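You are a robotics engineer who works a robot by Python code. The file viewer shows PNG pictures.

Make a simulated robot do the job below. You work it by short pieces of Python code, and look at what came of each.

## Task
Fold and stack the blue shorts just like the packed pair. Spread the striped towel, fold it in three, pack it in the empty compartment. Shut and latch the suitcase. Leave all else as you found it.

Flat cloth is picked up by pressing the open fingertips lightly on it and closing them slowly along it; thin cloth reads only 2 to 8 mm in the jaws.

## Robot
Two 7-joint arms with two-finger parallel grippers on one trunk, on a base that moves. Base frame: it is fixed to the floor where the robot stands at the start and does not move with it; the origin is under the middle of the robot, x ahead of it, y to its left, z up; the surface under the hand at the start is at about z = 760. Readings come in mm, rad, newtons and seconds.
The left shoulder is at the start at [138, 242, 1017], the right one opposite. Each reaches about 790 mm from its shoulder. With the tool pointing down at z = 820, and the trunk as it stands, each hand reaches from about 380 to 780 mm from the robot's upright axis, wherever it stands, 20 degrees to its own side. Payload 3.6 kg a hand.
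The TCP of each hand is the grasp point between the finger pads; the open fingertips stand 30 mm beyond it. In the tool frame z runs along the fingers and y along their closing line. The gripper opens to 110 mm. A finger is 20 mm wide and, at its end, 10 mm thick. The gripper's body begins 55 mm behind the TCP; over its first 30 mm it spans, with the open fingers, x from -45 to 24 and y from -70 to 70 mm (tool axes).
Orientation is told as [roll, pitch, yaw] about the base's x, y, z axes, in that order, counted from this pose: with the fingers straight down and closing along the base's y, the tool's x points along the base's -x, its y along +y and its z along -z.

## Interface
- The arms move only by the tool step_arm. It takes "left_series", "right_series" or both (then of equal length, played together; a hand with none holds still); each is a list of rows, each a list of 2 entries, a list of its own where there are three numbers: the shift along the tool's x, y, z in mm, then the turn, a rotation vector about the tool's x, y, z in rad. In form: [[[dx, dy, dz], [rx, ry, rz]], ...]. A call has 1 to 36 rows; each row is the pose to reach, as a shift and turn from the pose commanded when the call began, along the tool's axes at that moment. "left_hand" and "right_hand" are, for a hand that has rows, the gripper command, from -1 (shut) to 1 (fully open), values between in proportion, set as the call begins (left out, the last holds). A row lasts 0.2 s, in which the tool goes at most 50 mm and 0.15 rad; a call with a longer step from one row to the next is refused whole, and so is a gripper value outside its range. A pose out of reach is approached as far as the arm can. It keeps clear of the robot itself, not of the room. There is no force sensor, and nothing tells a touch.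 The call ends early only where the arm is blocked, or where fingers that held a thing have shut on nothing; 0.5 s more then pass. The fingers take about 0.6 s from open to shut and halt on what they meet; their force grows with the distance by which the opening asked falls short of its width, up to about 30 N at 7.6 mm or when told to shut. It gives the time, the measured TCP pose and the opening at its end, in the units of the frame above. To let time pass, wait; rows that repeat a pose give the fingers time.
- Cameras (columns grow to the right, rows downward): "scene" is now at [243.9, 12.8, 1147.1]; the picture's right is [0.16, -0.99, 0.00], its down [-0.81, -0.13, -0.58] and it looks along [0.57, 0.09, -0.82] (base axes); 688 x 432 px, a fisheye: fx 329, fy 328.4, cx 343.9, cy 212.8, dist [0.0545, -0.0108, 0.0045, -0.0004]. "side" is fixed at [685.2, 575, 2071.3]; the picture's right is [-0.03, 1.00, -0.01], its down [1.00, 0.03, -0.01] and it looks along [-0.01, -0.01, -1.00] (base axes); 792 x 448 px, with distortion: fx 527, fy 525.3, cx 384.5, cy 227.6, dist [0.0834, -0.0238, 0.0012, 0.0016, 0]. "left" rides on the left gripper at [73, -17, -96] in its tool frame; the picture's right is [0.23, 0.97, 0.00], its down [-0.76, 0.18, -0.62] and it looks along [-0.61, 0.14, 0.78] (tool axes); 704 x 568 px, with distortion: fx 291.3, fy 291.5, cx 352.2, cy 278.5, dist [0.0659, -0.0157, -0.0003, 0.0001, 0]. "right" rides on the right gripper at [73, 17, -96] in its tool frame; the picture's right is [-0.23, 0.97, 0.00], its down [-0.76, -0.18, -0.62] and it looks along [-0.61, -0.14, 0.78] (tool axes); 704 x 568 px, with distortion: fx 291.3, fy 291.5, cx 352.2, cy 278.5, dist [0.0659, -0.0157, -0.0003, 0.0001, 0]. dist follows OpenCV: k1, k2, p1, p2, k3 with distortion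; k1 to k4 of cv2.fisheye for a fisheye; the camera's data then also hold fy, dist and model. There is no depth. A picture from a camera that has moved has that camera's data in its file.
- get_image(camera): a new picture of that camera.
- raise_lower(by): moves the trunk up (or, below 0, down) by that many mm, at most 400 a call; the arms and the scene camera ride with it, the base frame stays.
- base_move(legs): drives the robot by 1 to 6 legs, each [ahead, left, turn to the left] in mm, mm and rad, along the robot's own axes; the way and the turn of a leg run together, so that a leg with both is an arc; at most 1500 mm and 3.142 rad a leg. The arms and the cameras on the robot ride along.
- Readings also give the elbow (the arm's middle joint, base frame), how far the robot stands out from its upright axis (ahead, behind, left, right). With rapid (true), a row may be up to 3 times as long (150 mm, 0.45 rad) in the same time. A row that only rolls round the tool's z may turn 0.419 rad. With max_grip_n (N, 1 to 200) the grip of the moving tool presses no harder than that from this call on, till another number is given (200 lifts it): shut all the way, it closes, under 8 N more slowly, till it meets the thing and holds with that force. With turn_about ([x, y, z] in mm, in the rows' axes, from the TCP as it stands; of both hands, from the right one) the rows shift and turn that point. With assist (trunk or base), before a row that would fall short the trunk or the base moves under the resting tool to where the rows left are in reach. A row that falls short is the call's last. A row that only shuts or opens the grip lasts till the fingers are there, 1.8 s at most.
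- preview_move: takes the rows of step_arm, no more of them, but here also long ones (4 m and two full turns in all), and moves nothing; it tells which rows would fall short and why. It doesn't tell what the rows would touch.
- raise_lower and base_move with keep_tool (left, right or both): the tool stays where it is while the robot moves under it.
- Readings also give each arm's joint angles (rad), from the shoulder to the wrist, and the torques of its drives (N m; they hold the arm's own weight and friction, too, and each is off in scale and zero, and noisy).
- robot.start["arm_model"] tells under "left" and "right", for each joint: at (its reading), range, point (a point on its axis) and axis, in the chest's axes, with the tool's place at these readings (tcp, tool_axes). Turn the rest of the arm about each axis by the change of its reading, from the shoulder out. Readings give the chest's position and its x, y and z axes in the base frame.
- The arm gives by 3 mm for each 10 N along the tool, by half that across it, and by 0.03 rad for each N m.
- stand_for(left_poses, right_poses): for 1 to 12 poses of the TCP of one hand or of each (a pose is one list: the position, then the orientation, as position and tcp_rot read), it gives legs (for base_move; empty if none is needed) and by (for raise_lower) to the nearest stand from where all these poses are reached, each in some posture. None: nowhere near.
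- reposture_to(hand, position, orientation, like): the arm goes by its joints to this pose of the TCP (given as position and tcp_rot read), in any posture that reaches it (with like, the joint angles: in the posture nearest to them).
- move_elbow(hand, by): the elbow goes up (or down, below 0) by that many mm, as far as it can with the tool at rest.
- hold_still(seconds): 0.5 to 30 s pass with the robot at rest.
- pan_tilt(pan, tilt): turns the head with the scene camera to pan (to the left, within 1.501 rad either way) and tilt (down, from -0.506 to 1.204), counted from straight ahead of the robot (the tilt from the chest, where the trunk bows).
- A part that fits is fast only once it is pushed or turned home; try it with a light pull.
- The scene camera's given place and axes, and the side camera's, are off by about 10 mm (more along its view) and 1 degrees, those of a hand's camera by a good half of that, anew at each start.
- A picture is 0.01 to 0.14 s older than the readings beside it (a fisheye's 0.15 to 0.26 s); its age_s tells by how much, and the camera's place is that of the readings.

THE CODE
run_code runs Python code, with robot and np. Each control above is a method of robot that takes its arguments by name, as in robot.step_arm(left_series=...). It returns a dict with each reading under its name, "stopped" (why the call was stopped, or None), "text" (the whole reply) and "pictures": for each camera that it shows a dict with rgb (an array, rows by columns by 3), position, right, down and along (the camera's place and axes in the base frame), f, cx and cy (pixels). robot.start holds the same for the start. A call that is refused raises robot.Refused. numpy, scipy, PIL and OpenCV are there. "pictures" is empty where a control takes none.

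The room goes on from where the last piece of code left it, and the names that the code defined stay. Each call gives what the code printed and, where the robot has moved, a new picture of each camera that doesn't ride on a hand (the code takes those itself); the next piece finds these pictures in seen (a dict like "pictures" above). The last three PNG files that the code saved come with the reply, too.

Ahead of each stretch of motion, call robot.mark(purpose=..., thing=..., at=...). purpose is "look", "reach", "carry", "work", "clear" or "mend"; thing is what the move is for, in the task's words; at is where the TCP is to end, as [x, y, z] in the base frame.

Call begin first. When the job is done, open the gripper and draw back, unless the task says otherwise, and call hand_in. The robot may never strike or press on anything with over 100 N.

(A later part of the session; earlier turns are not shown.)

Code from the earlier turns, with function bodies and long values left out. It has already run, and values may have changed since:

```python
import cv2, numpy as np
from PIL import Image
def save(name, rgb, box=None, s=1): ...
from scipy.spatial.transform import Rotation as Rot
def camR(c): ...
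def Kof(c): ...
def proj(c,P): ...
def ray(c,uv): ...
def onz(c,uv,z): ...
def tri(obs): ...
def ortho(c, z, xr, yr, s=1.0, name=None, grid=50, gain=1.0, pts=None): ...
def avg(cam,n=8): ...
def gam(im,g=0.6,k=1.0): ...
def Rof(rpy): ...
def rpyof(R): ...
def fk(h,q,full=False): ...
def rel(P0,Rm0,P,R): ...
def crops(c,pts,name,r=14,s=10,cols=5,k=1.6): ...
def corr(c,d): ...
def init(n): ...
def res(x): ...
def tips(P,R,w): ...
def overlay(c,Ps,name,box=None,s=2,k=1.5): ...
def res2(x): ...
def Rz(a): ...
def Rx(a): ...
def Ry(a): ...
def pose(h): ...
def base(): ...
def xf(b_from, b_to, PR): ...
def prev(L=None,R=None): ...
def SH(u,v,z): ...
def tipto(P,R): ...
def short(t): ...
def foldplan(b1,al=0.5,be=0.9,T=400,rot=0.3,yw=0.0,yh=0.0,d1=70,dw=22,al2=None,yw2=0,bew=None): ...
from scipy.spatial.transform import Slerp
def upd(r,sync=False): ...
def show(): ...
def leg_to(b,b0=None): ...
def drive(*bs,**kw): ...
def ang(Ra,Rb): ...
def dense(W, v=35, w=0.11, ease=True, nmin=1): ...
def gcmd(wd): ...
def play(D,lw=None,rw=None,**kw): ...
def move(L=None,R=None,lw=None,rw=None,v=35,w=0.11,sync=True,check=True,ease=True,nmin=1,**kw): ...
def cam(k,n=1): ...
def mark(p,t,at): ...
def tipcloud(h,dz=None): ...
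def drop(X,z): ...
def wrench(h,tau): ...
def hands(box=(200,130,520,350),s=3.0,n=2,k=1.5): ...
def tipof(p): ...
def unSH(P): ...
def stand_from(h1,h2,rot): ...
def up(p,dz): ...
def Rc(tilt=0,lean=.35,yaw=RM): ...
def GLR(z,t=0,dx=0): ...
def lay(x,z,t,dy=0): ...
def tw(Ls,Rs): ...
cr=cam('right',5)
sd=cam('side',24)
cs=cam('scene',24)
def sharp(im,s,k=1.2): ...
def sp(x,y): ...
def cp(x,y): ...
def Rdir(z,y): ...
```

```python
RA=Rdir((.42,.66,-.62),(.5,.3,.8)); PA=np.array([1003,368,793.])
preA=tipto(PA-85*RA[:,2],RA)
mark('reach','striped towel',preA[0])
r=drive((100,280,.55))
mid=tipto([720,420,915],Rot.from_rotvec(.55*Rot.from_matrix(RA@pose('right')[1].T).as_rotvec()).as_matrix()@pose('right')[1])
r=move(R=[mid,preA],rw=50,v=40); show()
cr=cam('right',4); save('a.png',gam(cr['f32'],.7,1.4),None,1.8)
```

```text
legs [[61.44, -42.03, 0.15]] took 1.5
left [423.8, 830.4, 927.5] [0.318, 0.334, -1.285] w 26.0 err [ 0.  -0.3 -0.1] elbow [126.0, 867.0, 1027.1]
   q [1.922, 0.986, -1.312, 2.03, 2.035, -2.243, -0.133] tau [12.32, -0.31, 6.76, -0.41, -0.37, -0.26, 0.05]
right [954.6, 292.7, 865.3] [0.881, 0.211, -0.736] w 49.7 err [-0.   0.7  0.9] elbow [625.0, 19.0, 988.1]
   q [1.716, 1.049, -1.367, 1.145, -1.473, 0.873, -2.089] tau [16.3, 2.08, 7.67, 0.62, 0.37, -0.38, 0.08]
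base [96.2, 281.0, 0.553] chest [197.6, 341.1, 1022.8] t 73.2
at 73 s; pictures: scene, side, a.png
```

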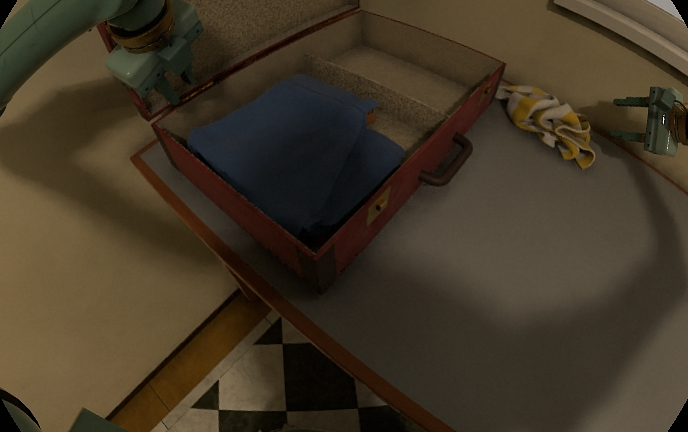

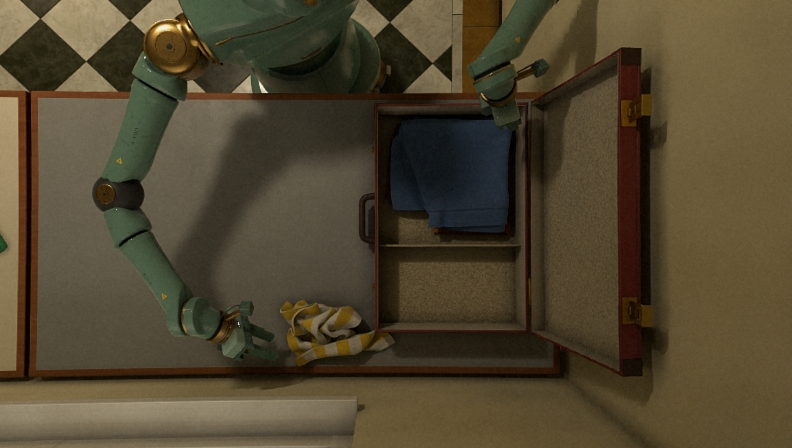

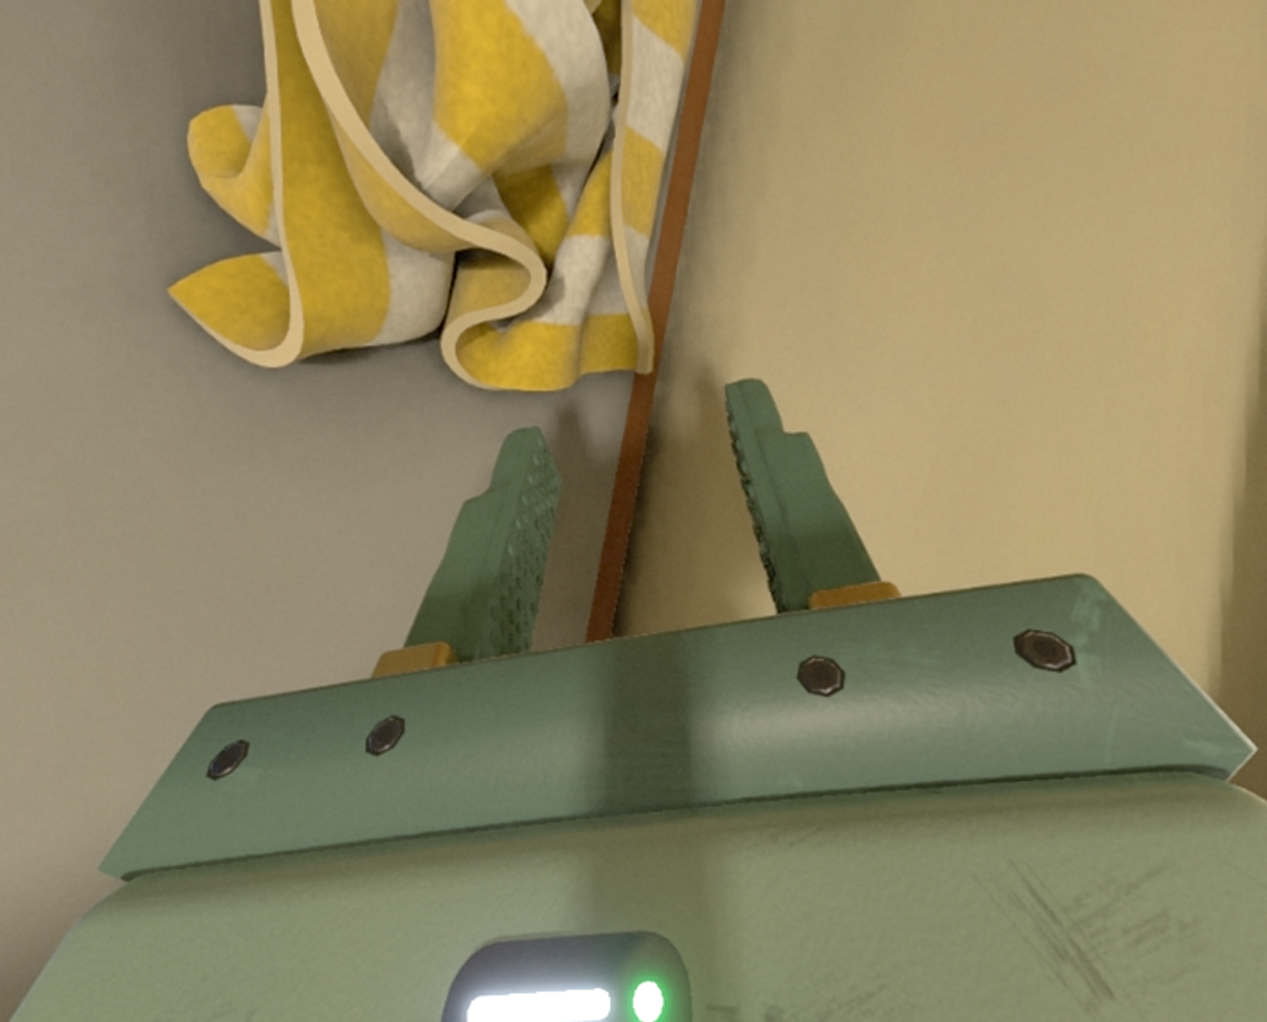

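```python
def hp(x,y,s=1.8): return (x/s-.5,y/s-.5)
cs=cam('scene',8)
print('A',tri([(sd,sp(238,748)),(cr,hp(645,372))]))
print('s1',tri([(sd,sp(322,695)),(cr,hp(634,310))]))
print('s2',tri([(sd,sp(452,628)),(cr,hp(619,228))]))
print('B',tri([(sd,sp(163,97)),(cr,hp(168,291))]))
print('backedge',tri([(sd,sp(378,757)),(cr,hp(650,312))]))
print('low',onz(cr,[hp(580,380),hp(520,390),hp(470,380),hp(580,318)],765).round(0))
save('a.png',gam(cr['f32'],.7,1.4),(230,70,420,260),6)
save('b.png',gam(cs['f32'],.7,1.9),(490,70,670,180),8)
```

```text
A (array([1006.08081295,  353.31414726,  796.98704353]), [3.9, 3.9])
s1 (array([993.64402434, 372.17988558, 798.04480208]), [3.2, 3.2])
s2 (array([980.57631423, 399.14483793, 793.97242879]), [4.3, 4.3])
B (array([871.14161321, 325.86842988, 748.26969175]), [2.2, 2.2])
backedge (array([1010.44889807,  382.28127011,  786.64745012]), [4.4, 4.4])
low [[1002.  347.  765.]
 [ 975.  333.  765.]
 [ 954.  330.  765.]
 [ 995.  372.  765.]]
at 73 s; pictures: a.png, b.png
```

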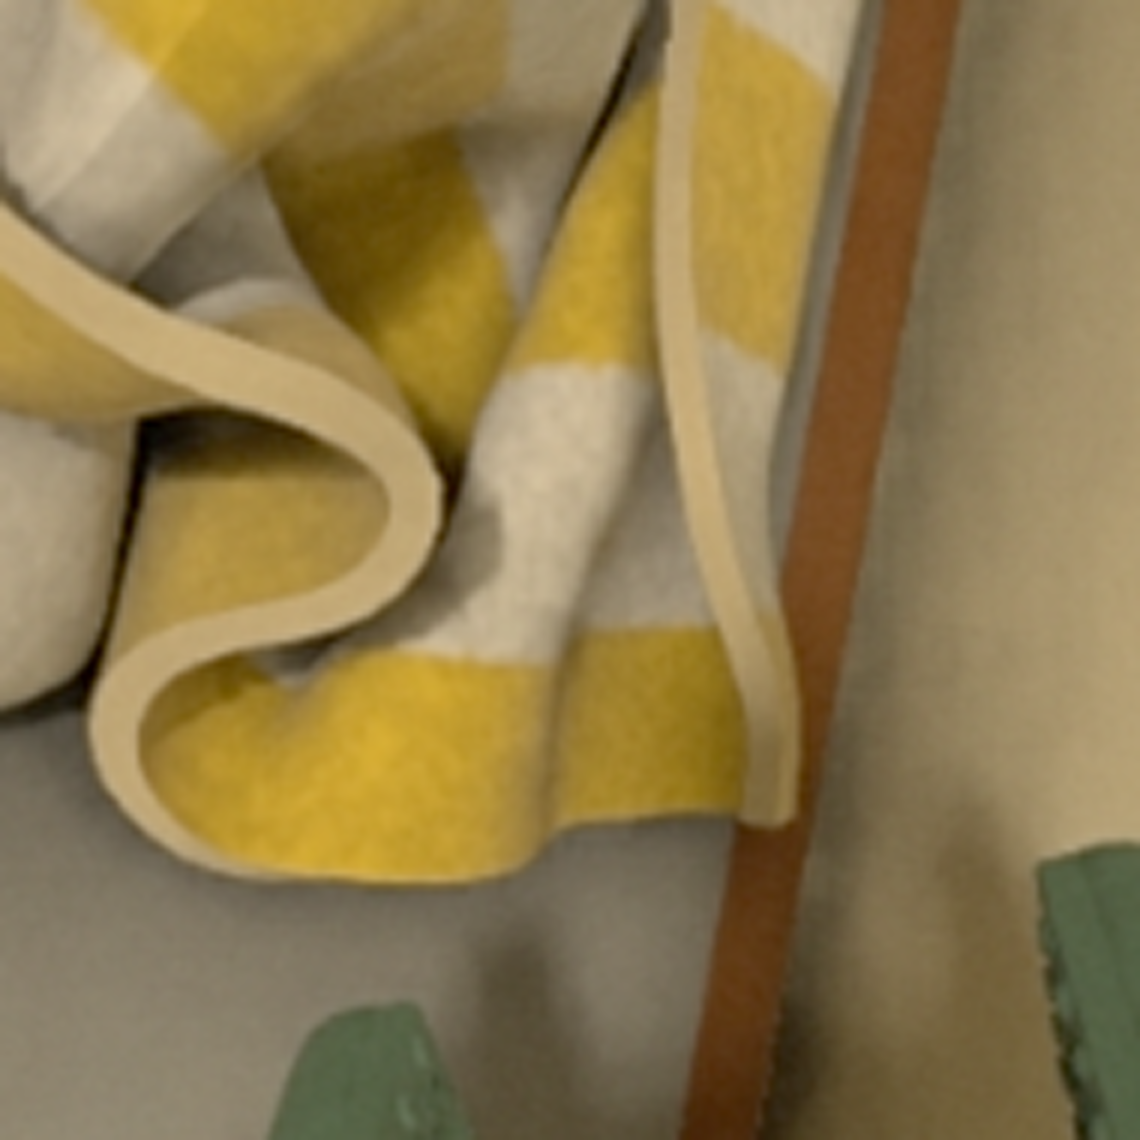

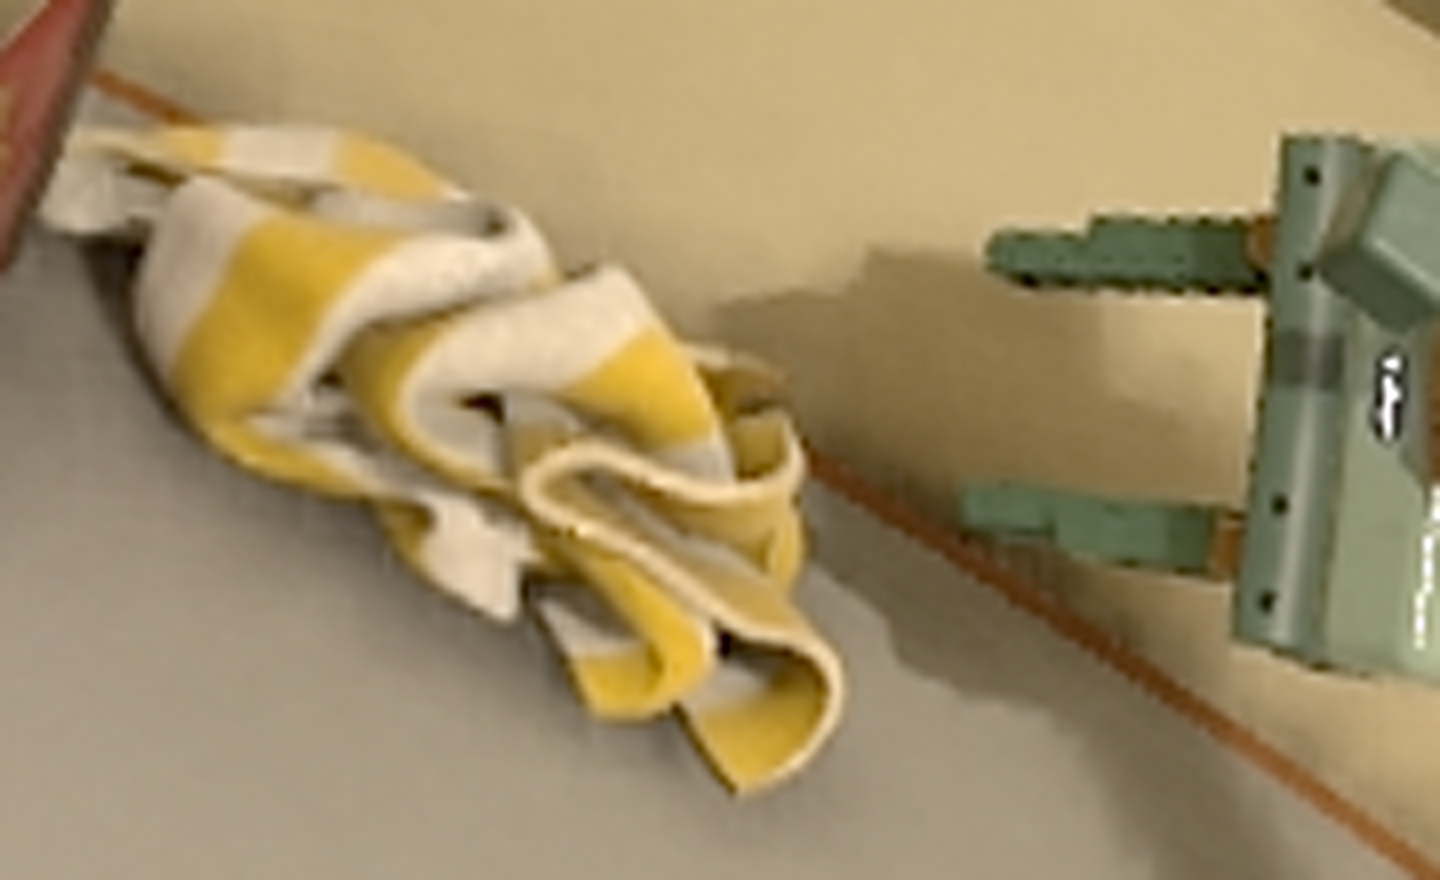

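```python
cr0=cr
RA=Rdir((.42,.66,-.62),(.6,.32,.74)); A0=np.array([1004.,356,799])
p=tipto(A0-22*RA[:,2],RA)
mark('reach','striped towel',p[0])
r=move(R=[p],rw=28,v=25); show()
cr=cam('right',4); save('a.png',gam(cr['f32'],.7,1.4),(230,70,470,310),5)
```

```text
left [423.7, 830.3, 927.7] [0.318, 0.334, -1.285] w 26.0 err [-0.1 -0.4  0.1] elbow [126.0, 867.0, 1027.1]
   q [1.922, 0.986, -1.312, 2.03, 2.035, -2.243, -0.133] tau [11.86, 0.46, 6.45, -0.85, -0.4, -0.22, -0.02]
right [981.9, 321.7, 831.2] [0.876, 0.258, -0.776] w 27.8 err [-0.2  0.1 -0.1] elbow [640.9, 71.1, 970.1]
   q [1.667, 0.869, -1.332, 0.878, -1.408, 0.86, -2.178] tau [17.31, 2.58, 7.05, 1.03, 0.6, -0.31, 0.02]
base [96.2, 281.0, 0.553] chest [197.6, 341.0, 1022.8] t 74.5
at 74 s; pictures: scene, side, a.png
```

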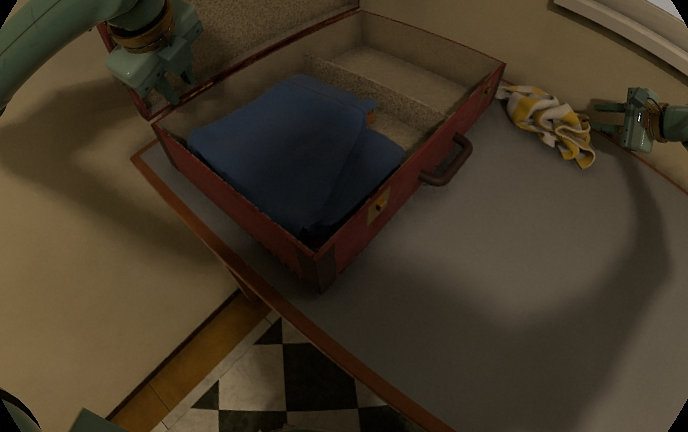

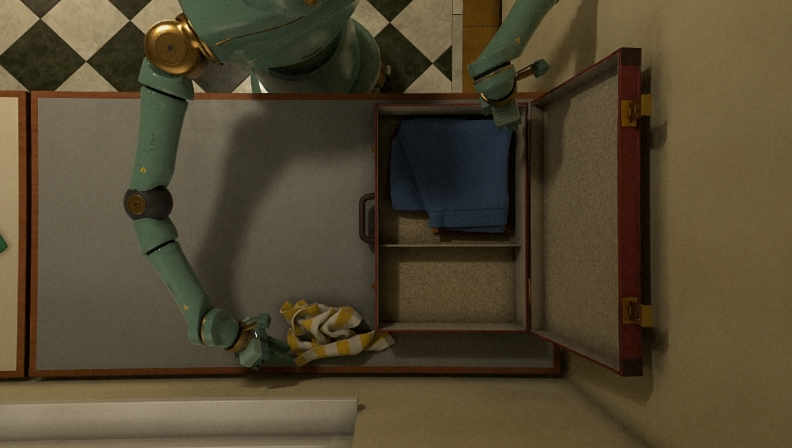

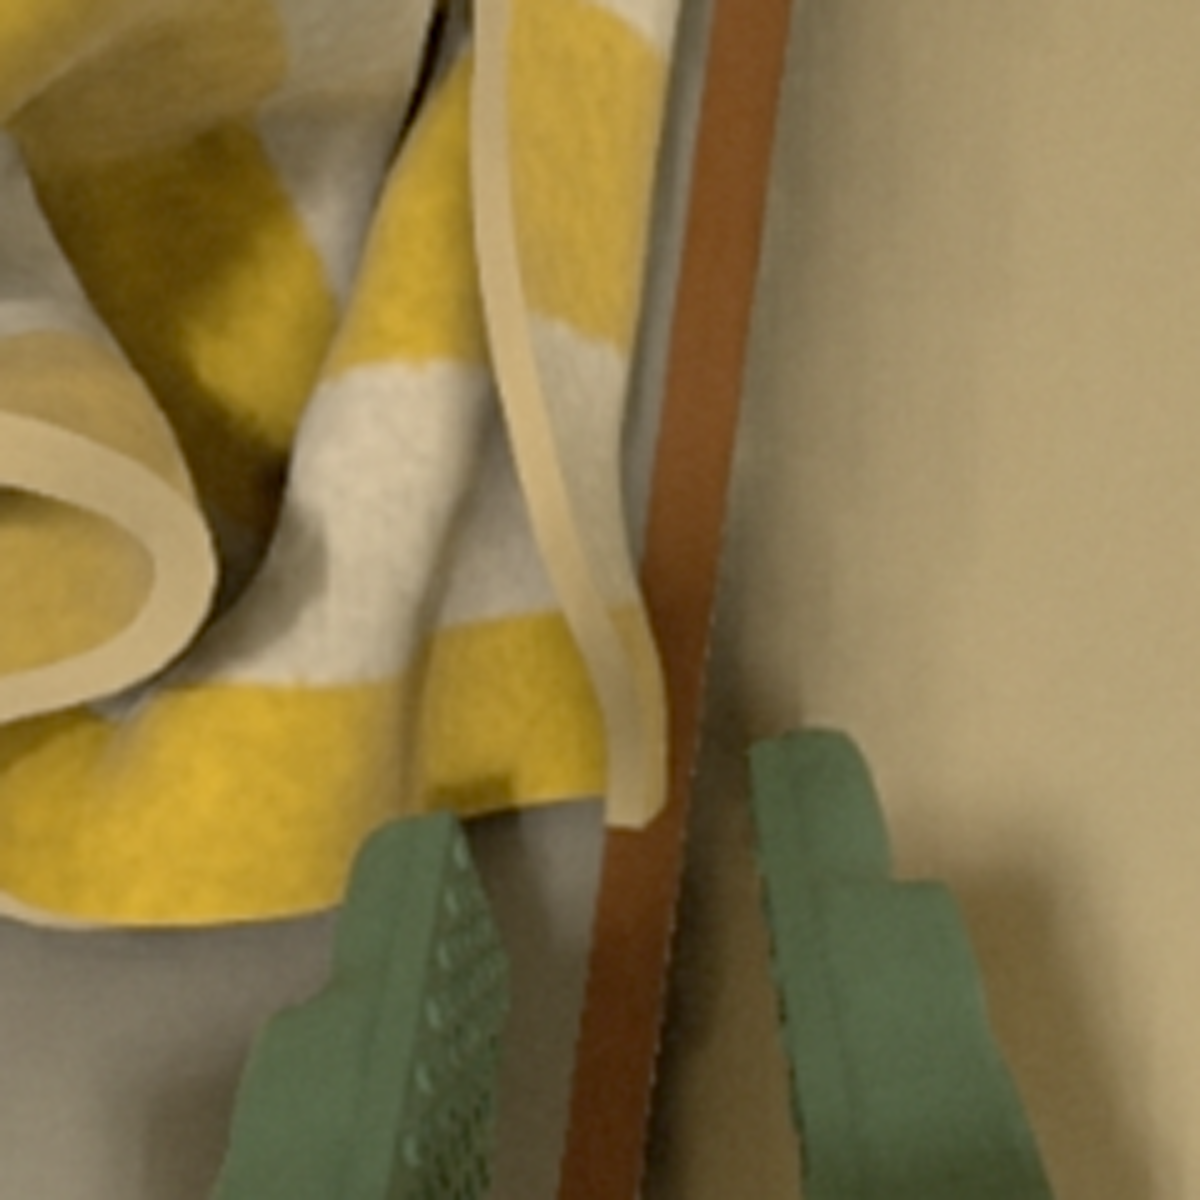

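```python
P,R=pose('right')
def q0(x,y): return (230+x/6-.5,70+y/6-.5)
def q1(x,y): return (230+x/5-.5,70+y/5-.5)
for n,a,b in [('A',(765,826),(625,828)),('s1',(745,612),(597,612)),('s2',(690,333),(510,313)),('hump',(555,665),(412,680)),('under',(720,625),(563,612))]:
    X,e=tri([(cr0,q0(*a)),(cr,q1(*b))]); print(n,X.round(0),e,(R.T@(X-P)).round(0))
sd2=cam('side',8); save('a.png',gam(sd2['f32'],.6,2),(250,320,330,380),14)
cs=cam('scene',8); save('b.png',gam(cs['f32'],.6,2),(550,80,660,170),12)
```

```text
A [1005.  348.  801.] [0.3, 0.3] [-6. -0. 46.]
s1 [993. 368. 805.] [0.1, 0.1] [17.  2. 51.]
s2 [973. 387. 811.] [0.2, 0.2] [45.  1. 53.]
hump [986. 362. 781.] [0.8, 0.8] [ 12. -22.  59.]
under [998. 371. 794.] [0.6, 0.6] [13. -3. 62.]
at 74 s; pictures: a.png, b.png
```

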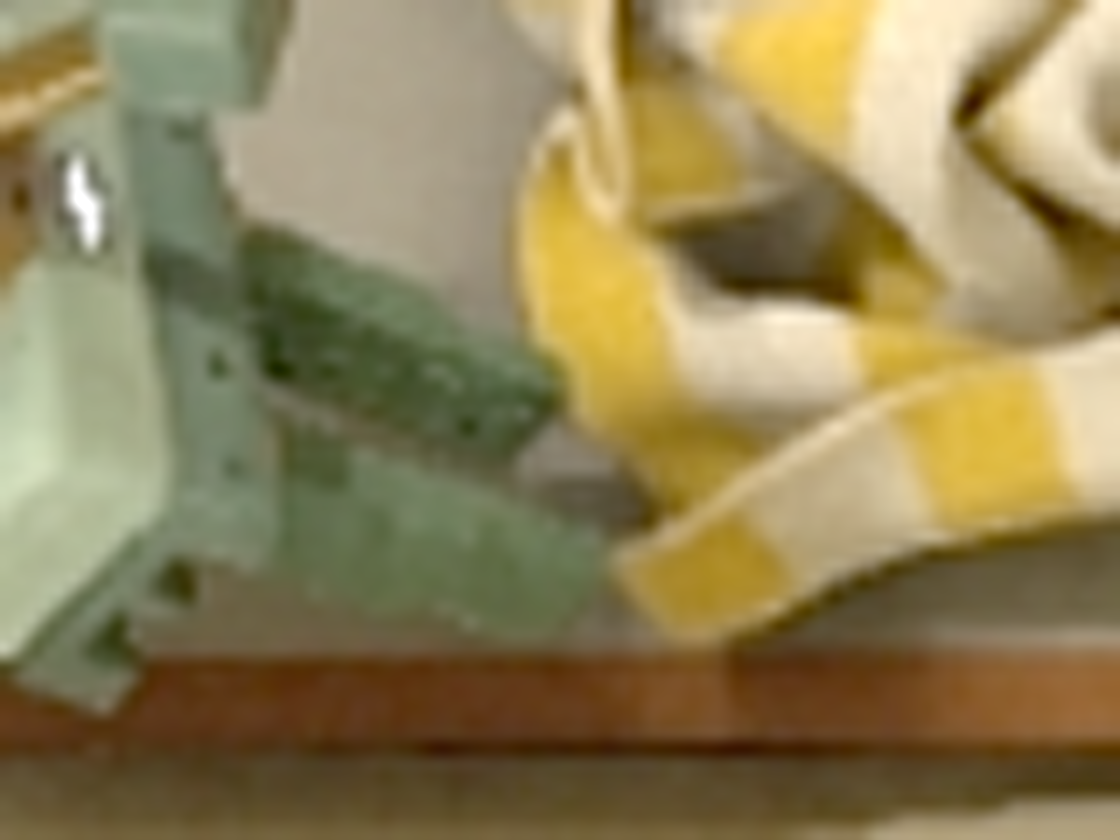

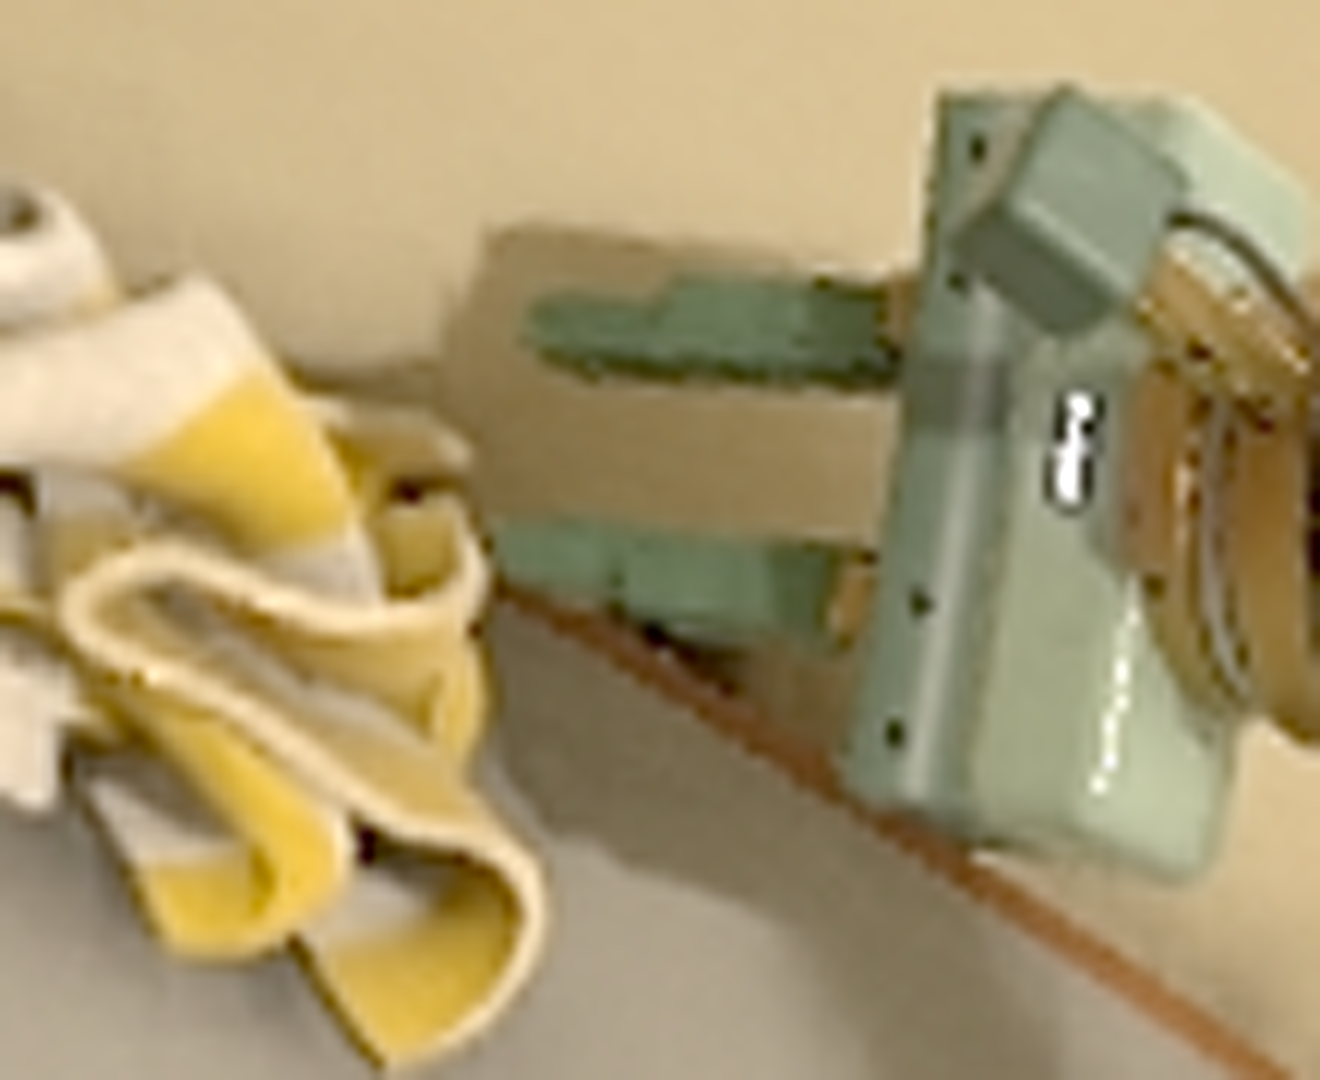

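```python
g=(P+R@np.array([4,2,36.]),R)
mark('reach','striped towel',g[0])
r=move(R=[g],v=14)
r=play({'right':[g]},rw=0,max_grip_n=30); show()
cr=cam('right',3); save('a.png',gam(cr['f32'],.7,1.4),(200,70,480,340),4)
```

```text
left [423.8, 830.4, 927.5] [0.316, 0.334, -1.285] w 26.0 err [ 0.  -0.3 -0.1] elbow [126.0, 868.0, 1026.9]
   q [1.922, 0.986, -1.312, 2.03, 2.035, -2.243, -0.133] tau [12.3, 0.45, 6.59, -0.61, -0.33, -0.29, -0.01]
right [995.3, 348.4, 811.5] [0.876, 0.258, -0.779] w 2.6 err [-0.2 -0.5  0.1] elbow [647.0, 116.9, 961.0]
   q [1.656, 0.719, -1.306, 0.66, -1.375, 0.874, -2.293] tau [18.84, 2.99, 5.75, 1.81, 0.62, -0.25, 0.02]
base [96.2, 281.0, 0.553] chest [197.7, 341.1, 1022.8] t 76.5
at 77 s; pictures: scene, side, a.png
```

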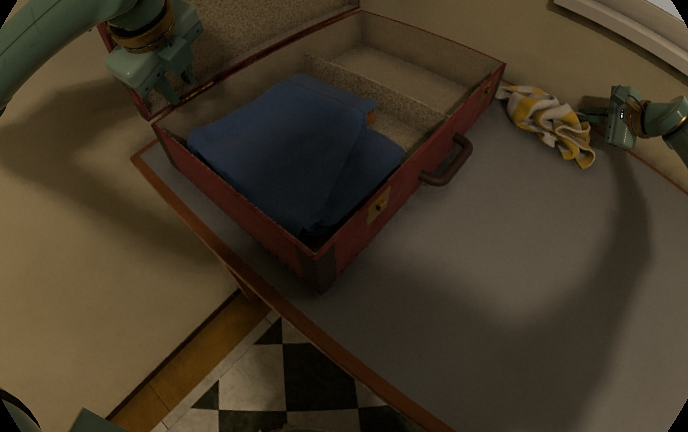

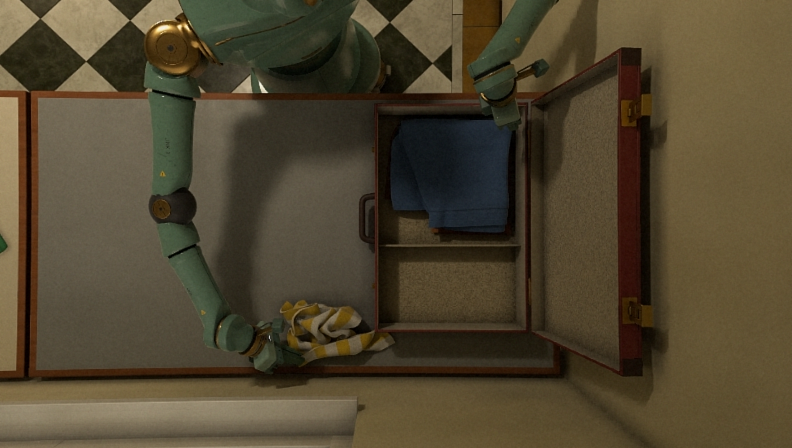

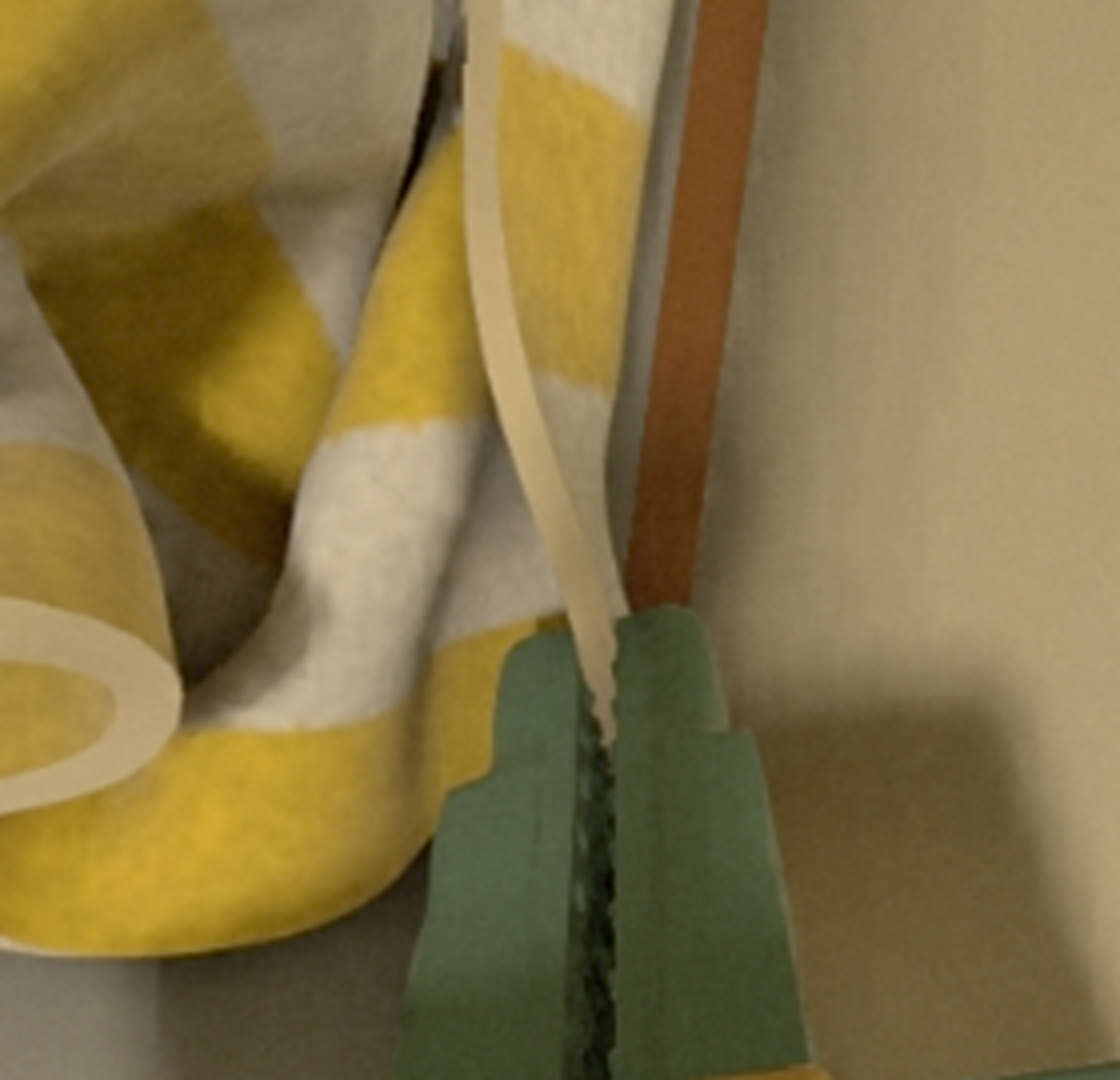

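```python
R1=Rc(.75,.55); R2=Rc(.8,.35)
path=[tipto([985,320,850],RA),tipto([880,190,940],R1),tipto([740,50,1060],R2)]
mark('work','striped towel',path[-1][0])
r=move(R=path,v=30); show()
cr=cam('right',2); save('a.png',gam(cr['f32'],.7,1.4),None,1.3)
```

```text
left [423.8, 830.2, 927.7] [0.318, 0.334, -1.285] w 26.0 err [ 0.  -0.5  0.1] elbow [126.0, 868.0, 1026.9]
   q [1.923, 0.986, -1.312, 2.03, 2.037, -2.243, -0.131] tau [11.83, 0.6, 6.9, -0.97, -0.27, -0.25, -0.02]
right [720.7, 39.3, 1080.4] [0.826, 0.244, -1.286] w 2.6 err [0.6 0.3 0.8] elbow [417.1, -159.0, 1016.9]
   q [2.072, 1.944, -0.979, 2.046, -1.941, 1.7, -1.567] tau [1.76, -2.56, 6.57, -1.98, -0.11, -0.56, 0.1]
base [96.2, 281.0, 0.553] chest [197.8, 341.0, 1022.4] t 80.9
at 81 s; pictures: scene, side, a.png
```

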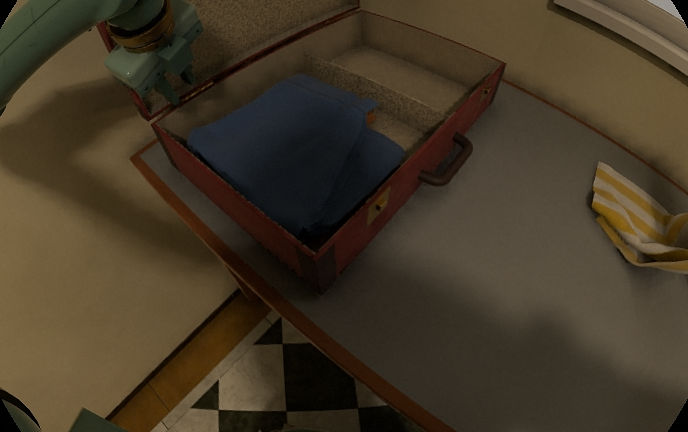

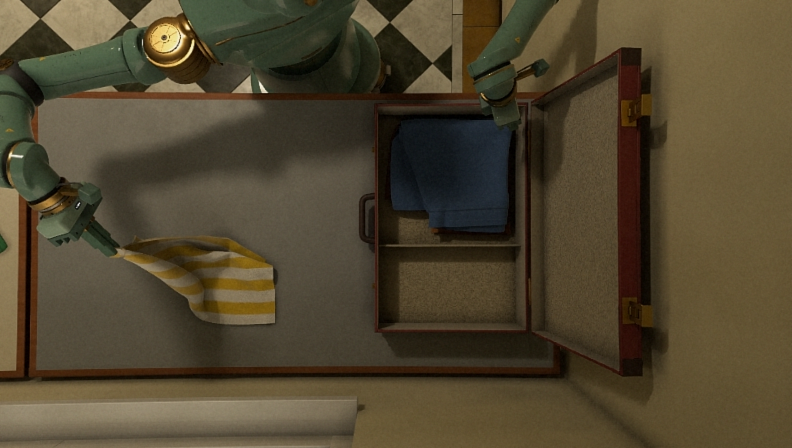

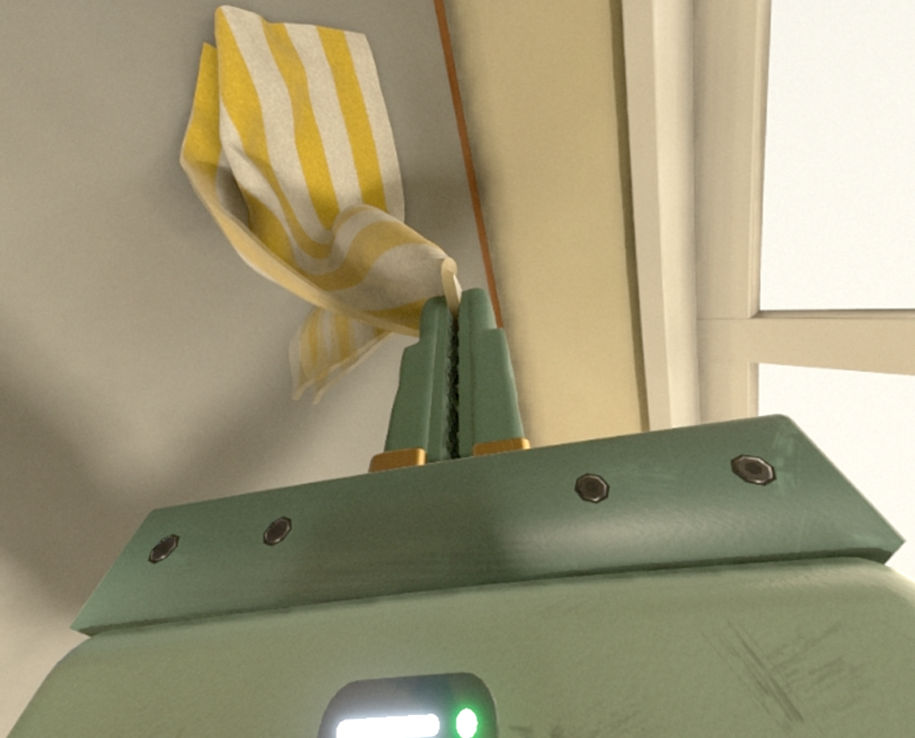

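```python
mark('reach','striped towel',[640,150,850])
r=drive((30,110,0.03),keep_tool='right'); show(); print(r['text'][:200])
cr=cam('right',3); save('a.png',gam(cr['f32'],.7,1.4),(100,0,450,350),3.2)
cs=cam('scene',4); save('b.png',gam(cs['f32'],.7,1.9),(200,0,560,200),4)
sd=cam('side',4); save('c.png',gam(sd['f32'],.7,1.7),(60,180,300,340),6)
```

```text
legs [[-113.84, -146.42, -0.52]] took 5.2
left [588.6, 424.3, 927.4] [0.316, 0.333, -1.803] w 26.0 err [0. 0. 0.] elbow [348.0, 603.9, 1027.0]
   q [1.918, 0.986, -1.312, 2.03, 2.032, -2.241, -0.133] tau [12.06, 0.71, 6.59, -0.64, -0.33, -0.26, -0.06]
right [721.7, 42.3, 1079.5] [0.828, 0.241, -1.281] w 2.6 err [0. 0. 0.] elbow [461.0, -245.0, 1069.9]
   q [2.049, 0.496, -1.162, 1.539, -2.388, 1.581, -1.15] tau [17.57, 0.19, 7.97, -0.48, -0.44, -0.54, 0.1]
base [31.1, 109.1, 0.034] chest [149.1, 111.9, 1023.8] t 86.1
clock: 86.1
left_position: [588.6, 424.3, 927.4]
left_tcp_rot: [0.316, 0.333, -1.803]
left_grip_width: 26.0
left_joint angles: [1.918, 0.986, -1.312, 2.03, 2.032, -2.241, -0.133]
left_joint torques: [
at 87 s; pictures: scene, side, a.png, b.png, c.png
```

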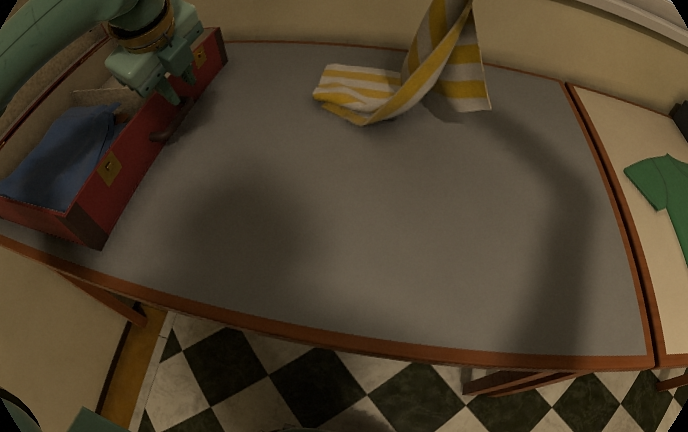

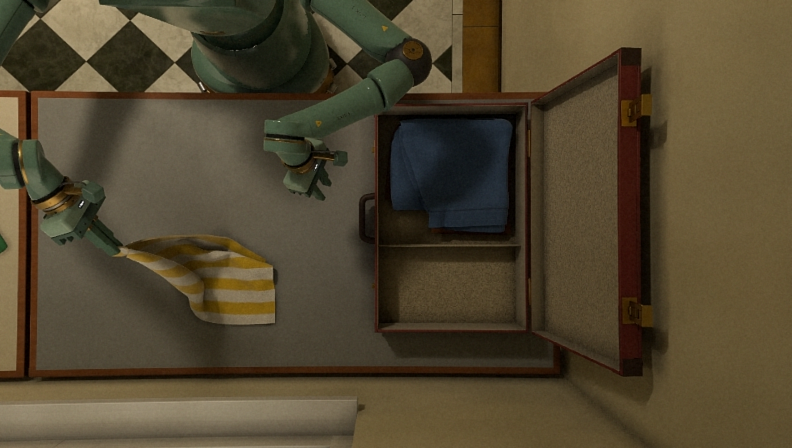

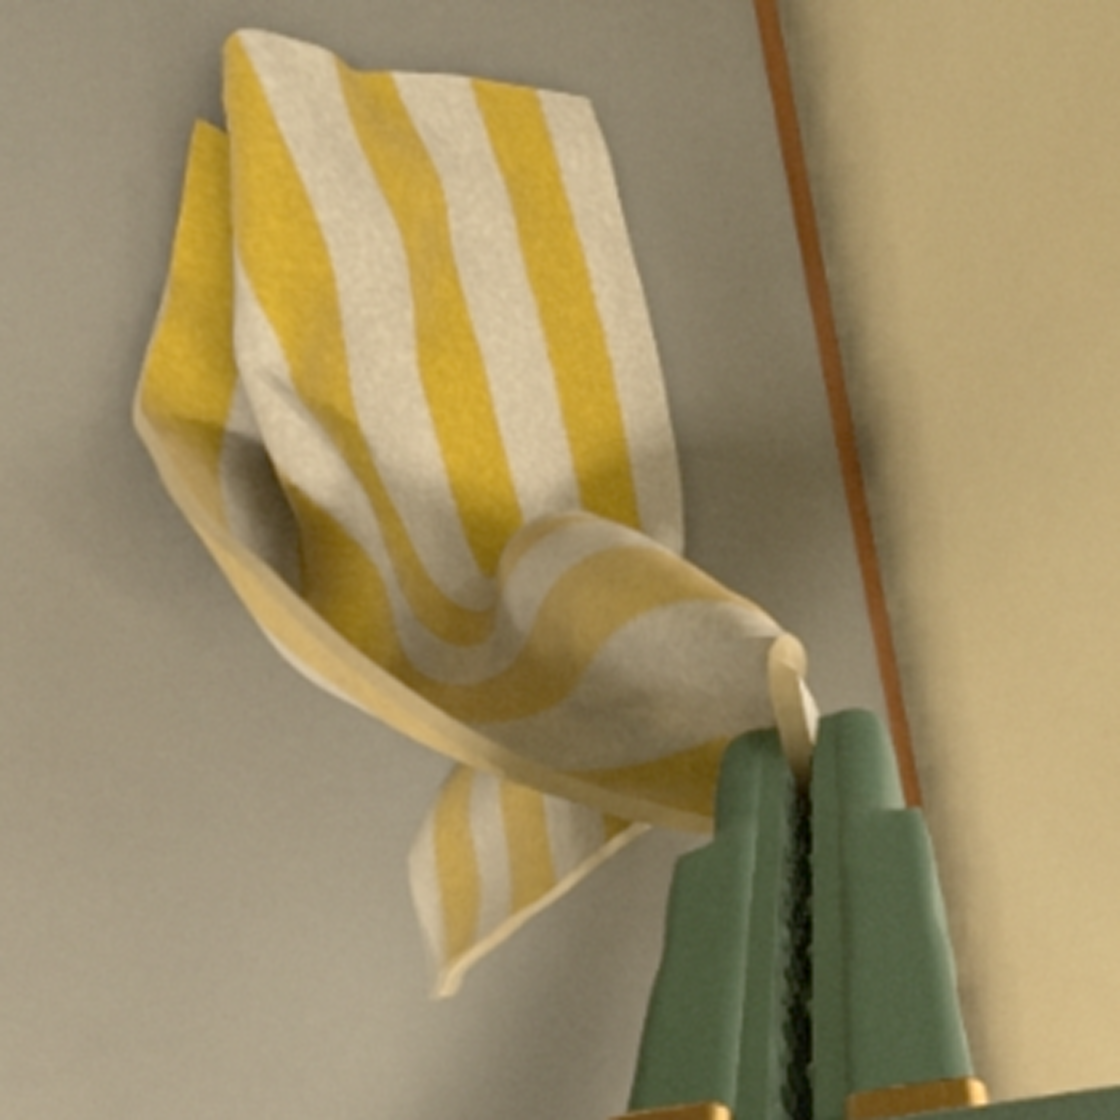

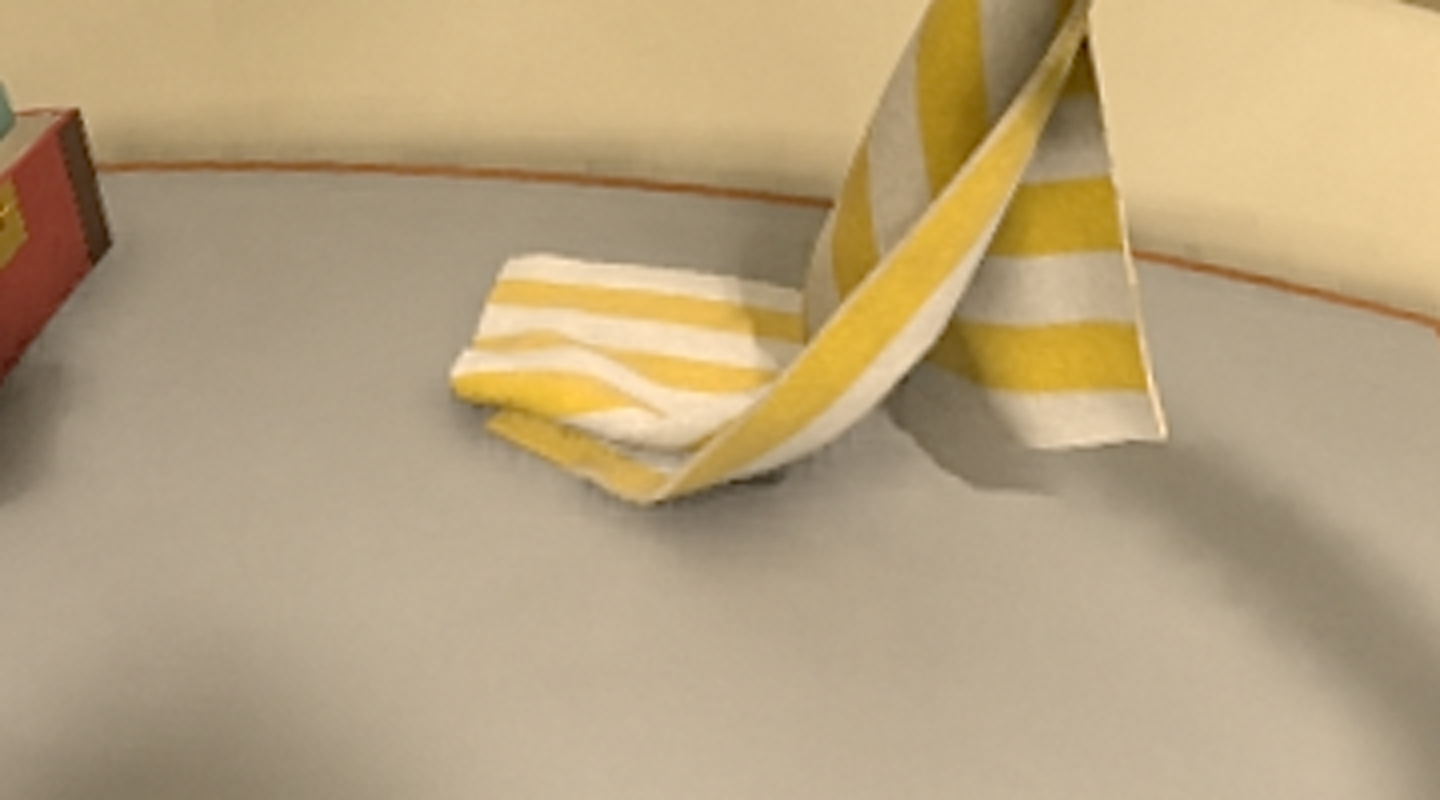

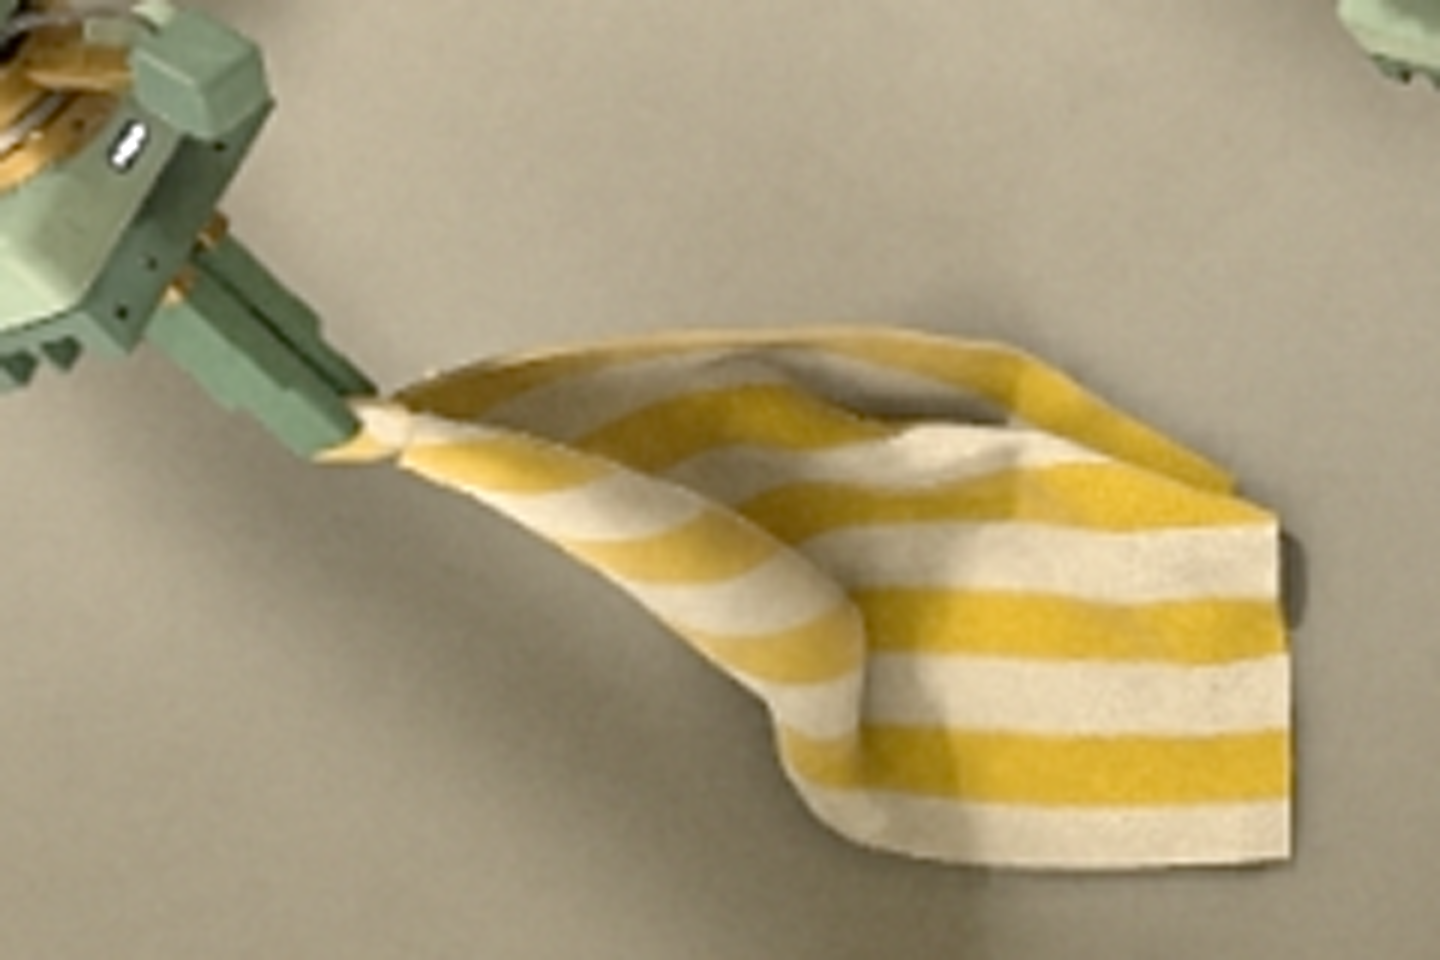

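```python
print(tri([(cs,(491.2,109)),(cr,(238,311))]), onz(sd,[(274.8,322.6),(265,262)],764).round(0))
RL=Rdir((.55,-.8,-.2),(.8,.55,0))
pathR=[tipto([700,70,1200],Rc(.85,.3)),tipto([620,20,1330],Rc(.9,.2))]
Rl0=pose('left')[1]
print(rpyof(RL))
for yv in [(.8,.55,0),(-.8,-.55,0)]:
    RL=Rdir((.55,-.8,-.2),yv)
    print(prev([tipto([560,300,1000],Slerp([0,1],Rot.from_matrix([Rl0,RL]))(.5).as_matrix()),tipto([530,220,1050],RL)],pathR), ang(Rl0,RL))
```

```text
(array([736.94644104, -23.8538985 , 835.76128034]), [3.0, 3.0]) [[922. 302. 764.]
 [774. 272. 764.]]
[ 1.66533454e-16 -1.36762819e+00 -9.68508981e-01]
every row is in reach 1.7857707340009183
left hand would fall short: row 1, 2 (row 1: joint 4 at its end (1 is at the shoulder); short by 10.0 mm and 0.07 rad; another posture of the arm reaches the last pose; with assist the robot looks for a place from which the rows are in reach) 2.1947629634101427
at 87 s; pictures: scene, side
```

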